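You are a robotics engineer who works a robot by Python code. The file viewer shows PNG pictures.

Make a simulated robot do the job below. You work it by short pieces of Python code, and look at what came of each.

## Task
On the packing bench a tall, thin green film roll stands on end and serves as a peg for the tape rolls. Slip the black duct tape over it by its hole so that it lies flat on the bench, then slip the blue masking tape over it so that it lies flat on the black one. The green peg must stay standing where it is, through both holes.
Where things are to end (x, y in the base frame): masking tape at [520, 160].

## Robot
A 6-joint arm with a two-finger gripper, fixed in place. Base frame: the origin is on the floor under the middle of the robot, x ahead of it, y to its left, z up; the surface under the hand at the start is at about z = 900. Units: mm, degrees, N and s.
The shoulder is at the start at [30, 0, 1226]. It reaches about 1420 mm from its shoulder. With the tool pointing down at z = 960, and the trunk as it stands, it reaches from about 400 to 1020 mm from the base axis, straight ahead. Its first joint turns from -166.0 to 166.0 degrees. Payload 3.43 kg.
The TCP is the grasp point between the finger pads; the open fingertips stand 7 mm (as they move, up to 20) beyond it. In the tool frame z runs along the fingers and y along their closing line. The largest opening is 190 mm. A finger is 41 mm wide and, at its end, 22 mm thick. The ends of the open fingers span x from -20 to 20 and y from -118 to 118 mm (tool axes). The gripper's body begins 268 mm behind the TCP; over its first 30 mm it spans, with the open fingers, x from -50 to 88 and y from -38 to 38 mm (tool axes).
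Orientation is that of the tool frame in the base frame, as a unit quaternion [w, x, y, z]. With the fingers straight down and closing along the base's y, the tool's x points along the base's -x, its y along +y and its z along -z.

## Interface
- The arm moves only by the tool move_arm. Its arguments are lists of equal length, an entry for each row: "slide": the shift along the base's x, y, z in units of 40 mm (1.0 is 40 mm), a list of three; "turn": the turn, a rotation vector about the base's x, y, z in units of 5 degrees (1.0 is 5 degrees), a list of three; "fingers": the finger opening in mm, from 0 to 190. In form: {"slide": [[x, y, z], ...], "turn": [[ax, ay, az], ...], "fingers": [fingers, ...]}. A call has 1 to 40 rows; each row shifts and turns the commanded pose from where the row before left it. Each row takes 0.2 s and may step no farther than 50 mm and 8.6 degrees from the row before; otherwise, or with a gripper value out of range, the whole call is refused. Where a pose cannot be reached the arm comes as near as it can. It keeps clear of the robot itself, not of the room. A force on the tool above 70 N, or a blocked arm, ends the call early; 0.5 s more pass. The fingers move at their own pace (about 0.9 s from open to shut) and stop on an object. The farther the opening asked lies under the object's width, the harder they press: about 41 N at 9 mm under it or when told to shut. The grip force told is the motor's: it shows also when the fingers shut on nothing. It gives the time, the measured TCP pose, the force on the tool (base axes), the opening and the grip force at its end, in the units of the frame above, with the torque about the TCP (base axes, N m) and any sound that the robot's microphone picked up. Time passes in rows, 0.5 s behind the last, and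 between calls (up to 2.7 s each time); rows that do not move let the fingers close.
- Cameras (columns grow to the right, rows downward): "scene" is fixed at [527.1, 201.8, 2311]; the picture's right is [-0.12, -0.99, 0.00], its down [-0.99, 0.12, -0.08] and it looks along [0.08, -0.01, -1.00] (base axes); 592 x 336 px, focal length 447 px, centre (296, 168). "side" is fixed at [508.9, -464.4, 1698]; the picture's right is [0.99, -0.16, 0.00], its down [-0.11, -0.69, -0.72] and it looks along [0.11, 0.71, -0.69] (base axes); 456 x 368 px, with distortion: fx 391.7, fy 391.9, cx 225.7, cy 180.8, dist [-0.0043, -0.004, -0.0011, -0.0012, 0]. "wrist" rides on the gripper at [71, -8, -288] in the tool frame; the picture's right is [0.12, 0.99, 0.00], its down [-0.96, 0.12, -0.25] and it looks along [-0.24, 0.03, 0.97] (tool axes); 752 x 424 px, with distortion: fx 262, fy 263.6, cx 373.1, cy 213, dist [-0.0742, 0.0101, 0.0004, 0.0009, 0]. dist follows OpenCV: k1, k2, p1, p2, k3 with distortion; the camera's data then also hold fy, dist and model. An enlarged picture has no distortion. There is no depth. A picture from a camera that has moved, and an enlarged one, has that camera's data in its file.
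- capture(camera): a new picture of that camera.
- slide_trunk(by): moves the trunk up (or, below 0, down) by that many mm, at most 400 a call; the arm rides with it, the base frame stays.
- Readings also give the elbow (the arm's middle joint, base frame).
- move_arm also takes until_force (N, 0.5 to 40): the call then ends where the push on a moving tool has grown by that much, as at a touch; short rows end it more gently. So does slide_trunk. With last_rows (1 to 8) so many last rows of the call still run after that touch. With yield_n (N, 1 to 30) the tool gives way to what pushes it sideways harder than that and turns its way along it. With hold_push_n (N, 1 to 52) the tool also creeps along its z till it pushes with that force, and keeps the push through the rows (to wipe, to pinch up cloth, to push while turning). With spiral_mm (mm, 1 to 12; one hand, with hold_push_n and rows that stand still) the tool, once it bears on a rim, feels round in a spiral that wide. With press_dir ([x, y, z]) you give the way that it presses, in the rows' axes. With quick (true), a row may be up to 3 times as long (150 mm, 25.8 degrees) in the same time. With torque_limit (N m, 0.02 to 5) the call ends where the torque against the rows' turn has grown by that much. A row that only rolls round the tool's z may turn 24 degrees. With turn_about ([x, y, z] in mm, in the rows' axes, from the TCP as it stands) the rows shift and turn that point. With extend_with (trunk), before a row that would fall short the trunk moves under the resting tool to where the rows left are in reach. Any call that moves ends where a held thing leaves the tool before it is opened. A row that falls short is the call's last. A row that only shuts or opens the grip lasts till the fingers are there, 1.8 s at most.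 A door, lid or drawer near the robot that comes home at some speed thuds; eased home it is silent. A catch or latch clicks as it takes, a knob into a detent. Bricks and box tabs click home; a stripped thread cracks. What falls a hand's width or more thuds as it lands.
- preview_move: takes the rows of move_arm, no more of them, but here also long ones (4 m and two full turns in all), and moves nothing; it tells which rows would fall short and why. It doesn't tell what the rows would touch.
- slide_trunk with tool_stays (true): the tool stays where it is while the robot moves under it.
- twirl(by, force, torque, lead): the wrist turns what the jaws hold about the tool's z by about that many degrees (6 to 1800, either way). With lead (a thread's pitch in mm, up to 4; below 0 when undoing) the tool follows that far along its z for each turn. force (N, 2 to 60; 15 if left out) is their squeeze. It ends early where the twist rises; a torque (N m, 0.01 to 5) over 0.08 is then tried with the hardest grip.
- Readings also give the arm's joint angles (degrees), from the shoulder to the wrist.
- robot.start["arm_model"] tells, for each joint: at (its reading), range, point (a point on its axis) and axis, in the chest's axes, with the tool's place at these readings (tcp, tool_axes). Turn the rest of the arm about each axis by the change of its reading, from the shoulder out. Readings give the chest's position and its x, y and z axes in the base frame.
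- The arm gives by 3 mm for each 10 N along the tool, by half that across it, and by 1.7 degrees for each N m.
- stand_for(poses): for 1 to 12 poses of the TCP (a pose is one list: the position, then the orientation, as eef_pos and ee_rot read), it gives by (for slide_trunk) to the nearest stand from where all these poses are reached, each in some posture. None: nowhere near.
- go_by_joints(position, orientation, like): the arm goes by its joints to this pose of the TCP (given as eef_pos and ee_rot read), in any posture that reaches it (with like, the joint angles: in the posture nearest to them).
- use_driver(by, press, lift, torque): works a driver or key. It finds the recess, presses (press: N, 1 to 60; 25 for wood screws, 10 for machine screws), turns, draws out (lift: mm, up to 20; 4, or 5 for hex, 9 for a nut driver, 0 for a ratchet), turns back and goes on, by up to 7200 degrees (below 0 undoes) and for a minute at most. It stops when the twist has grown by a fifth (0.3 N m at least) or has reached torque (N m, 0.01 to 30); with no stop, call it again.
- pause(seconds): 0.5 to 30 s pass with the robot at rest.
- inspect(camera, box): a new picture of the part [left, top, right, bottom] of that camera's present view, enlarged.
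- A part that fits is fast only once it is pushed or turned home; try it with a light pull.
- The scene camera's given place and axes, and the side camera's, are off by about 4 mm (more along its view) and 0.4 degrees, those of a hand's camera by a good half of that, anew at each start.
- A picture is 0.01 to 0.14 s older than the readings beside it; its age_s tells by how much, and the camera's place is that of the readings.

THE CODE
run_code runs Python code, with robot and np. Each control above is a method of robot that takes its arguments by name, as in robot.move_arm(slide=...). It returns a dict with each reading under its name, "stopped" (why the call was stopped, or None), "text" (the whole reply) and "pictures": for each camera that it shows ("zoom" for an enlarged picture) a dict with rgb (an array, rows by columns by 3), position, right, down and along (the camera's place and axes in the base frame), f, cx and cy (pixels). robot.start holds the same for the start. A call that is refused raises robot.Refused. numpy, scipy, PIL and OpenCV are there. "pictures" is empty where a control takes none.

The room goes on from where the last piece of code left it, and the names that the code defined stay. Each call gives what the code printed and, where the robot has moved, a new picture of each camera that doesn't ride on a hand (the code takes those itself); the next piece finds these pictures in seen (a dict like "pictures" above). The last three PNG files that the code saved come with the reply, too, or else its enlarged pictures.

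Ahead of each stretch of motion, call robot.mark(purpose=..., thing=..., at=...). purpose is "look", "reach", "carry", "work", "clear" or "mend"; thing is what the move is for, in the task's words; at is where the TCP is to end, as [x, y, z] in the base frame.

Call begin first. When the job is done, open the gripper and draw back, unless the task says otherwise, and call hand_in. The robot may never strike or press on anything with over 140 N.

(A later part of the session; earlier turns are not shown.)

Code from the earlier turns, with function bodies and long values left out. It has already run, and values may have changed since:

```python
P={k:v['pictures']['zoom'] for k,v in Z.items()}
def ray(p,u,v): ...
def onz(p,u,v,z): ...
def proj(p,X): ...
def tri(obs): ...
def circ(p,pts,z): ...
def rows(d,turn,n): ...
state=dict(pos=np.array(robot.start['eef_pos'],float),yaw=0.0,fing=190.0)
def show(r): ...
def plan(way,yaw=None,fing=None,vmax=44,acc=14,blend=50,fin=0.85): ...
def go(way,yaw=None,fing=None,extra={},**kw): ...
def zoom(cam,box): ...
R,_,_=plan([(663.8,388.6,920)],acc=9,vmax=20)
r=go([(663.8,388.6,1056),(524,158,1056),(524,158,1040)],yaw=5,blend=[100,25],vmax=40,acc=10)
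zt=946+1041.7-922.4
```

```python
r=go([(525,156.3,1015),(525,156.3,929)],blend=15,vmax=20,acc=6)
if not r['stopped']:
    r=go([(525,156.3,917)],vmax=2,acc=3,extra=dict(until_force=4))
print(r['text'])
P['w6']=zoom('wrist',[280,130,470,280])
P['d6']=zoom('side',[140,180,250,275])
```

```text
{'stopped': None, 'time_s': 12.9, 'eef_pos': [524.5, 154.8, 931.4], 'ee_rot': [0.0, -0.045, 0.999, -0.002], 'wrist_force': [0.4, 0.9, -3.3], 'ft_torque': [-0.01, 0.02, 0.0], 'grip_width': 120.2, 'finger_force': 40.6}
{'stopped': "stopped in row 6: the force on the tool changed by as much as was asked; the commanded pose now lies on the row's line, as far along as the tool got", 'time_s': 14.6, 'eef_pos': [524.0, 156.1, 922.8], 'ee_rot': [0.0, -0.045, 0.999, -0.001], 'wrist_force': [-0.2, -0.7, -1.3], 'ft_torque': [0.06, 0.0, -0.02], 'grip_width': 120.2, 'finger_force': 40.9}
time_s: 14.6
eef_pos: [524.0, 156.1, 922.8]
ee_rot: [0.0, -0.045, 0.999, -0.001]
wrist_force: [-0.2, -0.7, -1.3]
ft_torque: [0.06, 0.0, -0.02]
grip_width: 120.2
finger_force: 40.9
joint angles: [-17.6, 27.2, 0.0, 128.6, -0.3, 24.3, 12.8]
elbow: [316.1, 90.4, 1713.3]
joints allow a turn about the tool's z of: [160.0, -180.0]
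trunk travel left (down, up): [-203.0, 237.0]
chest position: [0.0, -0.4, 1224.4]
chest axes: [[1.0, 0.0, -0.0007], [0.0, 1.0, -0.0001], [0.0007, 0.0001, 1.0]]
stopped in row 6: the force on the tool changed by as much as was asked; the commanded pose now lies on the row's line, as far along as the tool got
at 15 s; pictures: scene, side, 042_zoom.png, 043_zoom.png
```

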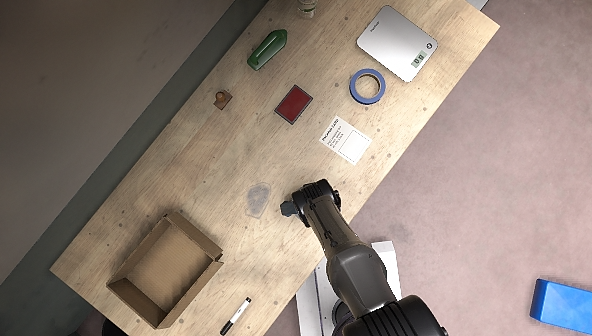

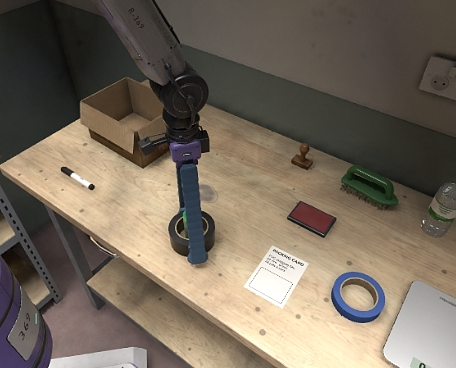

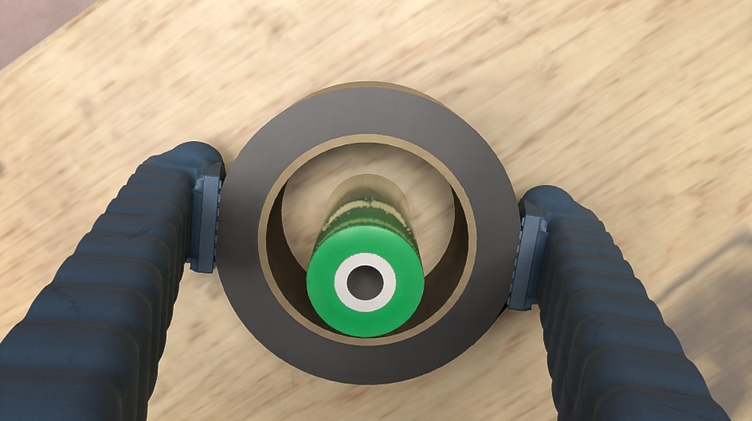

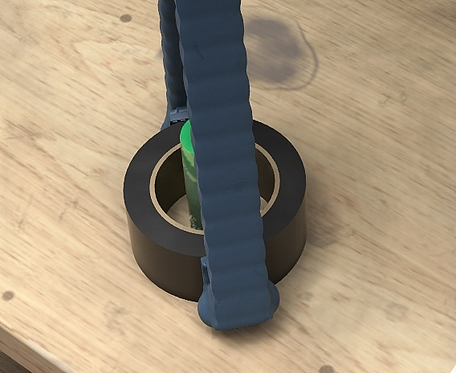

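```python
robot.mark(purpose='clear',thing='black duct tape',at=[530,152,1022])
state['fing']=150
R,_,_=plan([(524,156.1,1005),(530,152,1022)],vmax=36,acc=13,blend=15)
for k,v in (('slide',[[0,0,0]]*3),('turn',[[0,0,0]]*3),('fingers',[128,150,150])): R[k]=v+R[k]
r=robot.move_arm(**R); show(r); state['pos']=np.array([530,152,1022.])
sc=robot.capture(camera='scene')['pictures']['scene']
sd=robot.capture(camera='side')['pictures']['side']
def blue_c(p):
    im=p['rgb'].astype(int); m=((im[...,2]-im[...,0]>55)&(im[...,2]-im[...,1]>35)).astype(np.uint8)
    m[:200]=0; m[:,:240]=0
    v,u=np.nonzero(m); return np.array([u.mean(),v.mean(),len(u)])
b0,b1=blue_c(robot.start['pictures']['side']),blue_c(sd); print(b0,b1)
if np.linalg.norm(b0[:2]-b1[:2])<3 and not r['stopped']:
    robot.mark(purpose='reach',thing='blue masking tape',at=[872,-73,917])
    r=go([(600,107,1035),(872,-73,1020),(872,-73,955)],yaw=-30,blend=[50,60])
    P['w7']=zoom('wrist',[260,110,490,270])
```

```text
{'stopped': None, 'time_s': 17.7, 'eef_pos': [530.2, 150.0, 1021.4], 'ee_rot': [-0.001, -0.044, 0.999, 0.0], 'wrist_force': [-0.6, 0.5, -0.4], 'ft_torque': [0.03, 0.01, -0.01], 'grip_width': 150.1, 'finger_force': 0.1}
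[357.32294618 297.76062323 706.        ] [357.24396783 297.74530831 746.        ]
{'stopped': None, 'time_s': 20.9, 'eef_pos': [870.8, -75.1, 953.4], 'ee_rot': [0.001, 0.258, 0.966, 0.0], 'wrist_force': [0.4, -0.3, -0.6], 'ft_torque': [-0.02, -0.02, 0.03], 'grip_width': 150.1, 'finger_force': 0.0}
at 21 s; pictures: scene, side, 049_zoom.png
```

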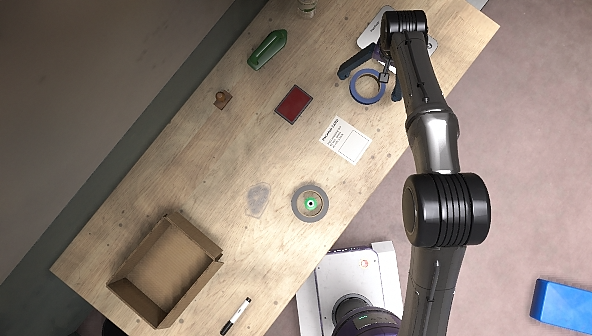

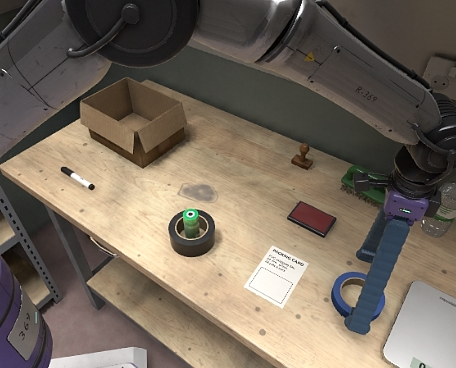

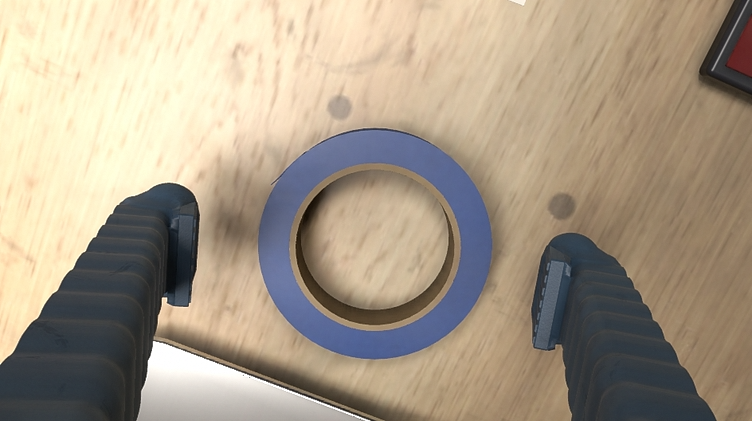

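```python
for z in (918,921,924):
    print(z,circ(P['w7'],[(258.5,244),(375,129.5),(492.5,244),(375,359)],z),circ(P['w7'],[(296,246),(375,169),(454,246),(375,324.5)],z))
for z in (894,897,900): print(z,circ(P['w7'],[(301,237),(449,237),(375,310)],z))
print('peg top by wrist',tri([(P['w5'],363.3,204.7),(P['w6'],364.5,283)]))
# pad top edge height while holding black (pad width 36.6)
for z in (944,948,952):
    print(z,np.linalg.norm(onz(P['w4'],220,178,z)-onz(P['w4'],523,217,z)))
P['d7']=zoom('side',[320,260,410,345])
P['s7']=zoom('scene',[280,175,340,231])
```

```text
918 [ 8.720e+02 -7.260e+01  1.147e+02  1.000e-01] [ 8.718e+02 -7.280e+01  7.760e+01  1.000e-01]
921 [ 8.714e+02 -7.240e+01  1.136e+02  1.000e-01] [ 8.712e+02 -7.260e+01  7.690e+01  1.000e-01]
924 [ 8.707e+02 -7.220e+01  1.126e+02  1.000e-01] [ 8.706e+02 -7.240e+01  7.620e+01  1.000e-01]
894 [872.  -72.7  77.6   0. ]
897 [871.4 -72.5  76.9   0. ]
900 [870.9 -72.3  76.2   0. ]
peg top by wrist (array([523.87920994, 152.3754664 , 997.838048  ]), [0.6, 0.6])
944 113.65410391068367
948 111.94180102690692
952 110.22949814313006
at 21 s; pictures: 051_zoom.png, 052_zoom.png
```

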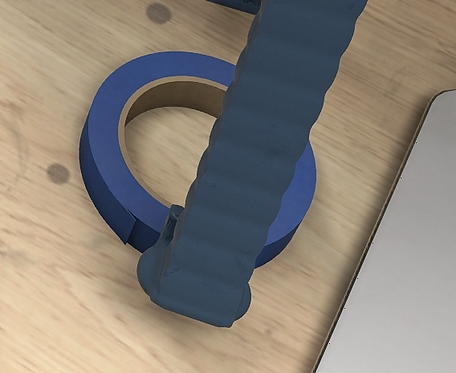

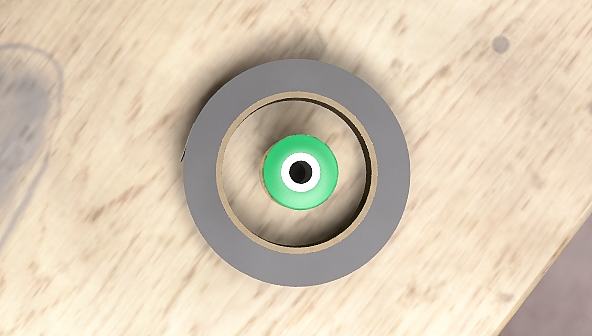

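```python
tgt=state['pos']+np.array([-0.3,3.2,-35])
R,_,_=plan([tgt],acc=6,vmax=14)
for f in (125,102,102):
    R['slide'].append([0,0,0]);R['turn'].append([0,0,0]);R['fingers'].append(f)
r=robot.move_arm(**R); show(r)
state.update(pos=tgt,fing=102); g_blu=r; print(tgt)
P['w8']=zoom('wrist',[280,130,470,280])
P['d8']=zoom('side',[320,265,410,350])
```

```text
{'stopped': None, 'time_s': 23.3, 'eef_pos': [871.6, -70.4, 917.8], 'ee_rot': [0.001, 0.258, 0.966, 0.0], 'wrist_force': [0.0, 1.0, -0.5], 'ft_torque': [0.01, -0.13, 0.01], 'grip_width': 112.3, 'finger_force': 36.3}
[871.7 -69.8 920. ]
at 23 s; pictures: scene, side, 054_zoom.png, 055_zoom.png
```

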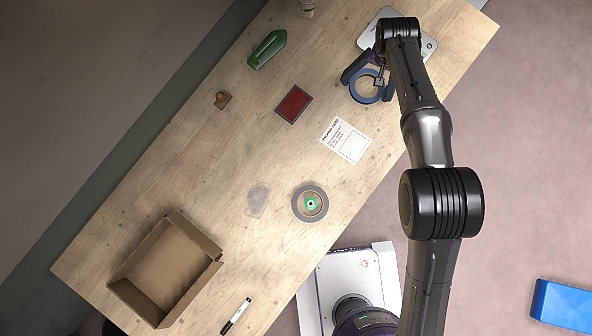

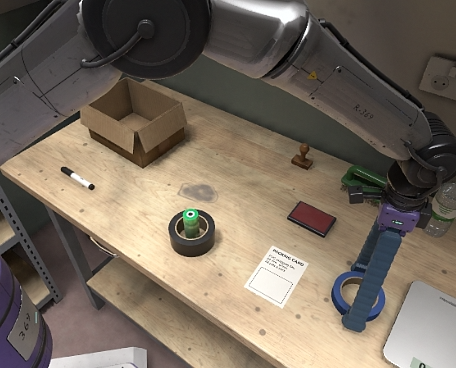

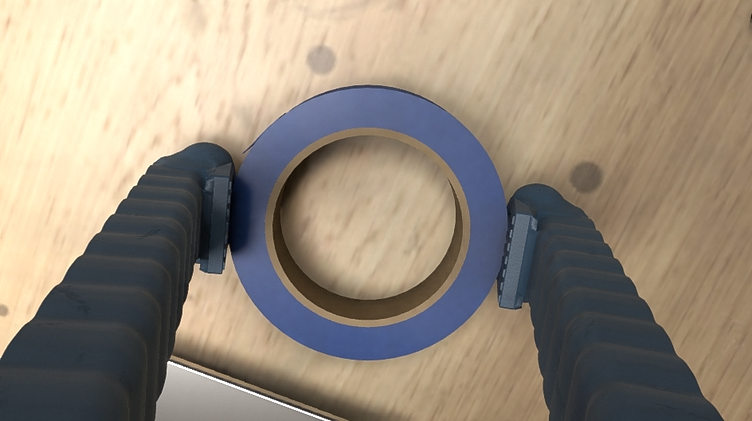

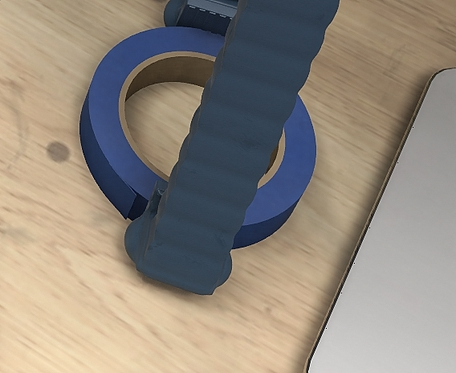

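```python
robot.mark(purpose='carry',thing='blue masking tape',at=[524,156,965])
r=go([(871.7,-69.8,1052),(525,156,1052),(525,156,1036)],blend=[110,25],vmax=40,acc=10)
P['w9']=zoom('wrist',[280,130,470,280])
P['d9']=zoom('side',[140,160,250,265])
```

```text
{'stopped': None, 'time_s': 27.1, 'eef_pos': [526.4, 155.2, 1035.3], 'ee_rot': [0.0, 0.258, 0.966, -0.001], 'wrist_force': [-0.1, 0.3, -1.1], 'ft_torque': [0.0, 0.05, 0.02], 'grip_width': 112.3, 'finger_force': 36.7}
at 27 s; pictures: scene, side, 058_zoom.png, 059_zoom.png
```

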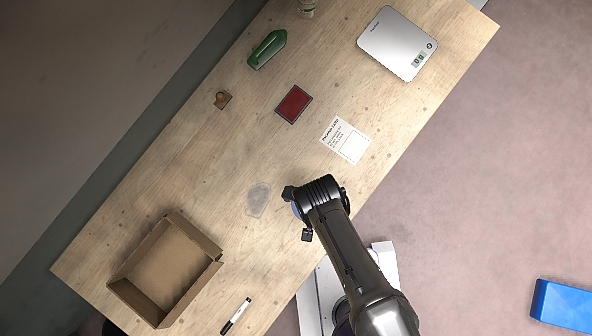

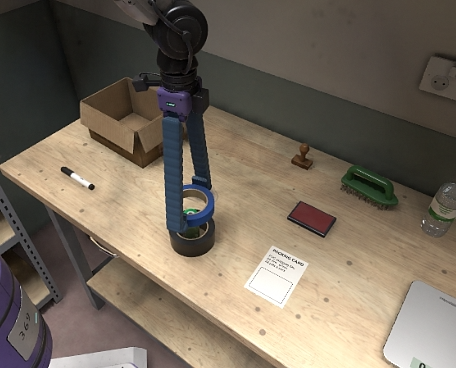

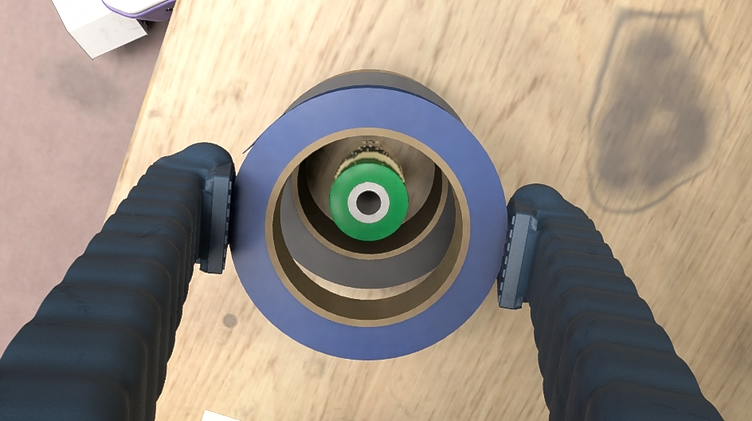

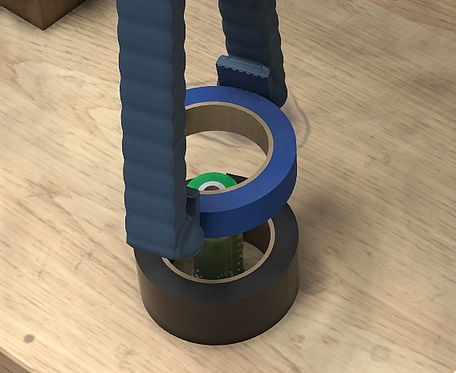

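```python
zt=924+1035.3-917.8
print('blue top',circ(P['w9'],[(273,228),(367,136),(462,228),(367,320)],zt))
print('blue bottom',circ(P['w9'],[(281,215),(455,215),(368,299)],zt-24))
print('peg',circ(P['w9'],[(329.5,202),(408.5,202),(369,241),(369,163.5)],997))
print('black',circ(P['w9'],[(370,71),(370,289),(325,279),(415,279),(330,79)],946))
```

```text
blue top [5.244e+02 1.531e+02 7.510e+01 1.000e-01]
blue bottom [524.1 153.3  74.6   0. ]
peg [522.6 154.4  36.    0. ]
black [5.234e+02 1.546e+02 1.154e+02 2.000e-01]
at 27 s; pictures: none, as the robot has not moved
```

```python
r=go([(523.2,158,1012),(523.2,158,977)],blend=15,vmax=18,acc=6)
if not r['stopped']:
    r=go([(523.2,158,960)],vmax=2.2,acc=3,extra=dict(until_force=3))
P['w10']=zoom('wrist',[280,130,470,280])
P['d10']=zoom('side',[140,175,250,270])
```

```text
{'stopped': None, 'time_s': 28.7, 'eef_pos': [523.2, 156.7, 974.6], 'ee_rot': [0.0, 0.258, 0.966, -0.001], 'wrist_force': [0.1, 0.0, -1.6], 'ft_torque': [-0.03, -0.01, 0.01], 'grip_width': 112.3, 'finger_force': 37.3}
{'stopped': "stopped in row 7: the force on the tool changed by as much as was asked; the commanded pose now lies on the row's line, as far along as the tool got", 'time_s': 30.5, 'eef_pos': [521.4, 157.5, 967.4], 'ee_rot': [0.0, 0.258, 0.966, -0.001], 'wrist_force': [0.4, 0.0, -0.9], 'ft_torque': [0.0, -0.01, -0.02], 'grip_width': 112.3, 'finger_force': 36.4}
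at 31 s; pictures: scene, side, 063_zoom.png, 064_zoom.png
```

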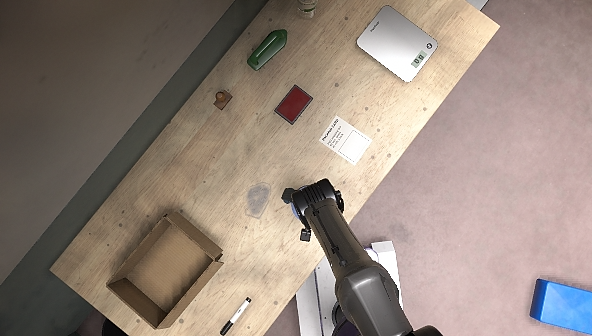

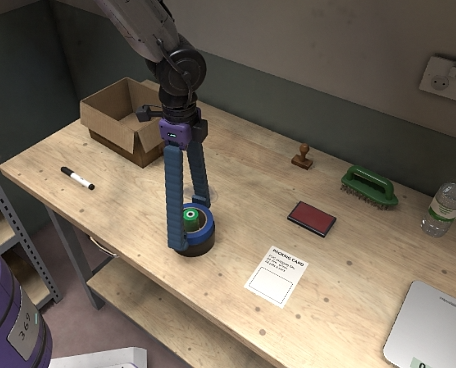

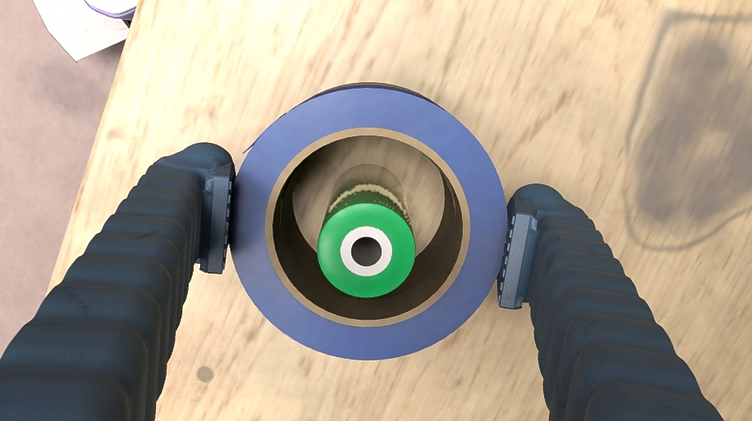

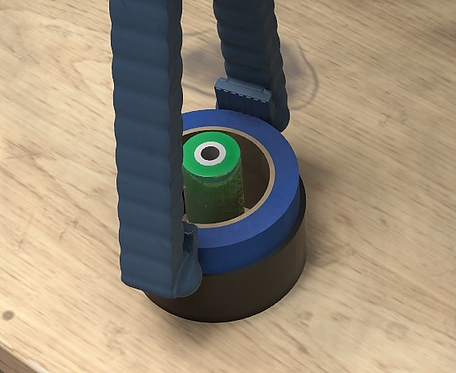

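```python
top=state['pos']+np.array([0,0,165])
robot.mark(purpose='clear',thing='blue masking tape',at=top.round(1).tolist())
state['fing']=150
R,_,_=plan([top],vmax=36,acc=11)
for k,v in (('slide',[[0,0,0]]*3),('turn',[[0,0,0]]*3),('fingers',[122,150,150])): R[k]=v+R[k]
r=robot.move_arm(**R); show(r); state['pos']=top
P['w11']=zoom('wrist',[300,110,450,230])
P['d11']=zoom('side',[150,190,235,265])
```

```text
{'stopped': None, 'time_s': 33.5, 'eef_pos': [522.5, 157.4, 1131.7], 'ee_rot': [0.0, 0.258, 0.966, -0.001], 'wrist_force': [0.7, 1.1, 0.1], 'ft_torque': [-0.04, 0.0, 0.0], 'grip_width': 149.9, 'finger_force': 0.0}
at 34 s; pictures: scene, side, 067_zoom.png, 068_zoom.png
```

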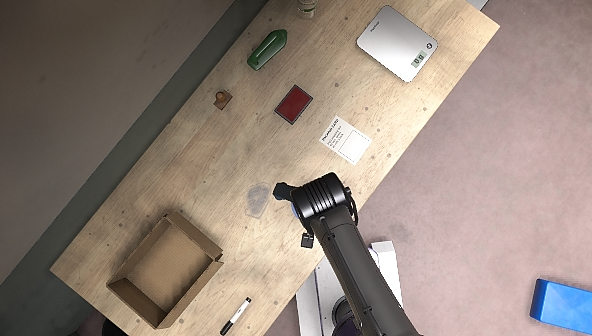

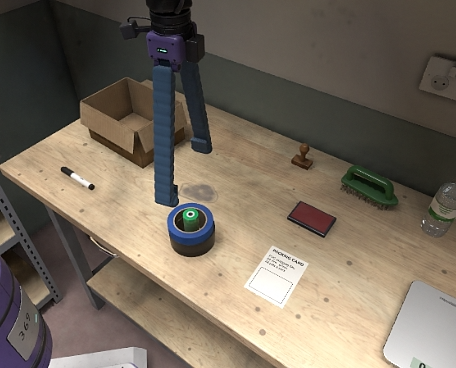

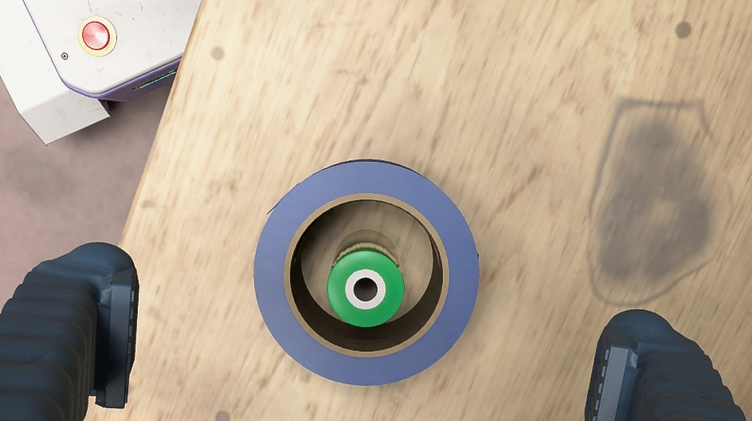

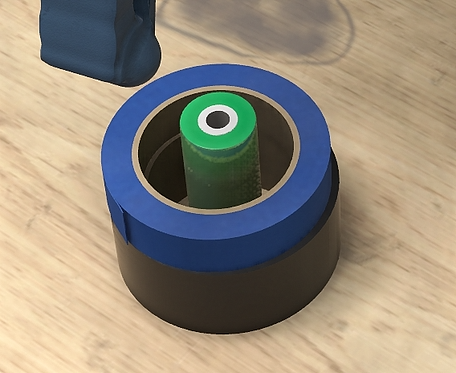

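```python
print('blue',tri([(P['w11'],366.5,275),(P['d11'],216.5,148)]),circ(P['w11'],[(254,273),(479,273),(366,386),(366,161)],969))
print('peg now',onz(P['d11'],217.5,120.5,992),'start',onz(P['d_peg'],217,104.5,992))
```

```text
blue (array([521.58710789, 156.91425705, 972.95647552]), [0.2, 0.2]) [5.229e+02 1.563e+02 1.127e+02 2.000e-01]
peg now [523.53404236 157.76930107 992.        ] start [523.84340046 158.49247001 992.        ]
at 34 s; pictures: none, as the robot has not moved
```

Request:
hand_in()

```text
Handed in.
```

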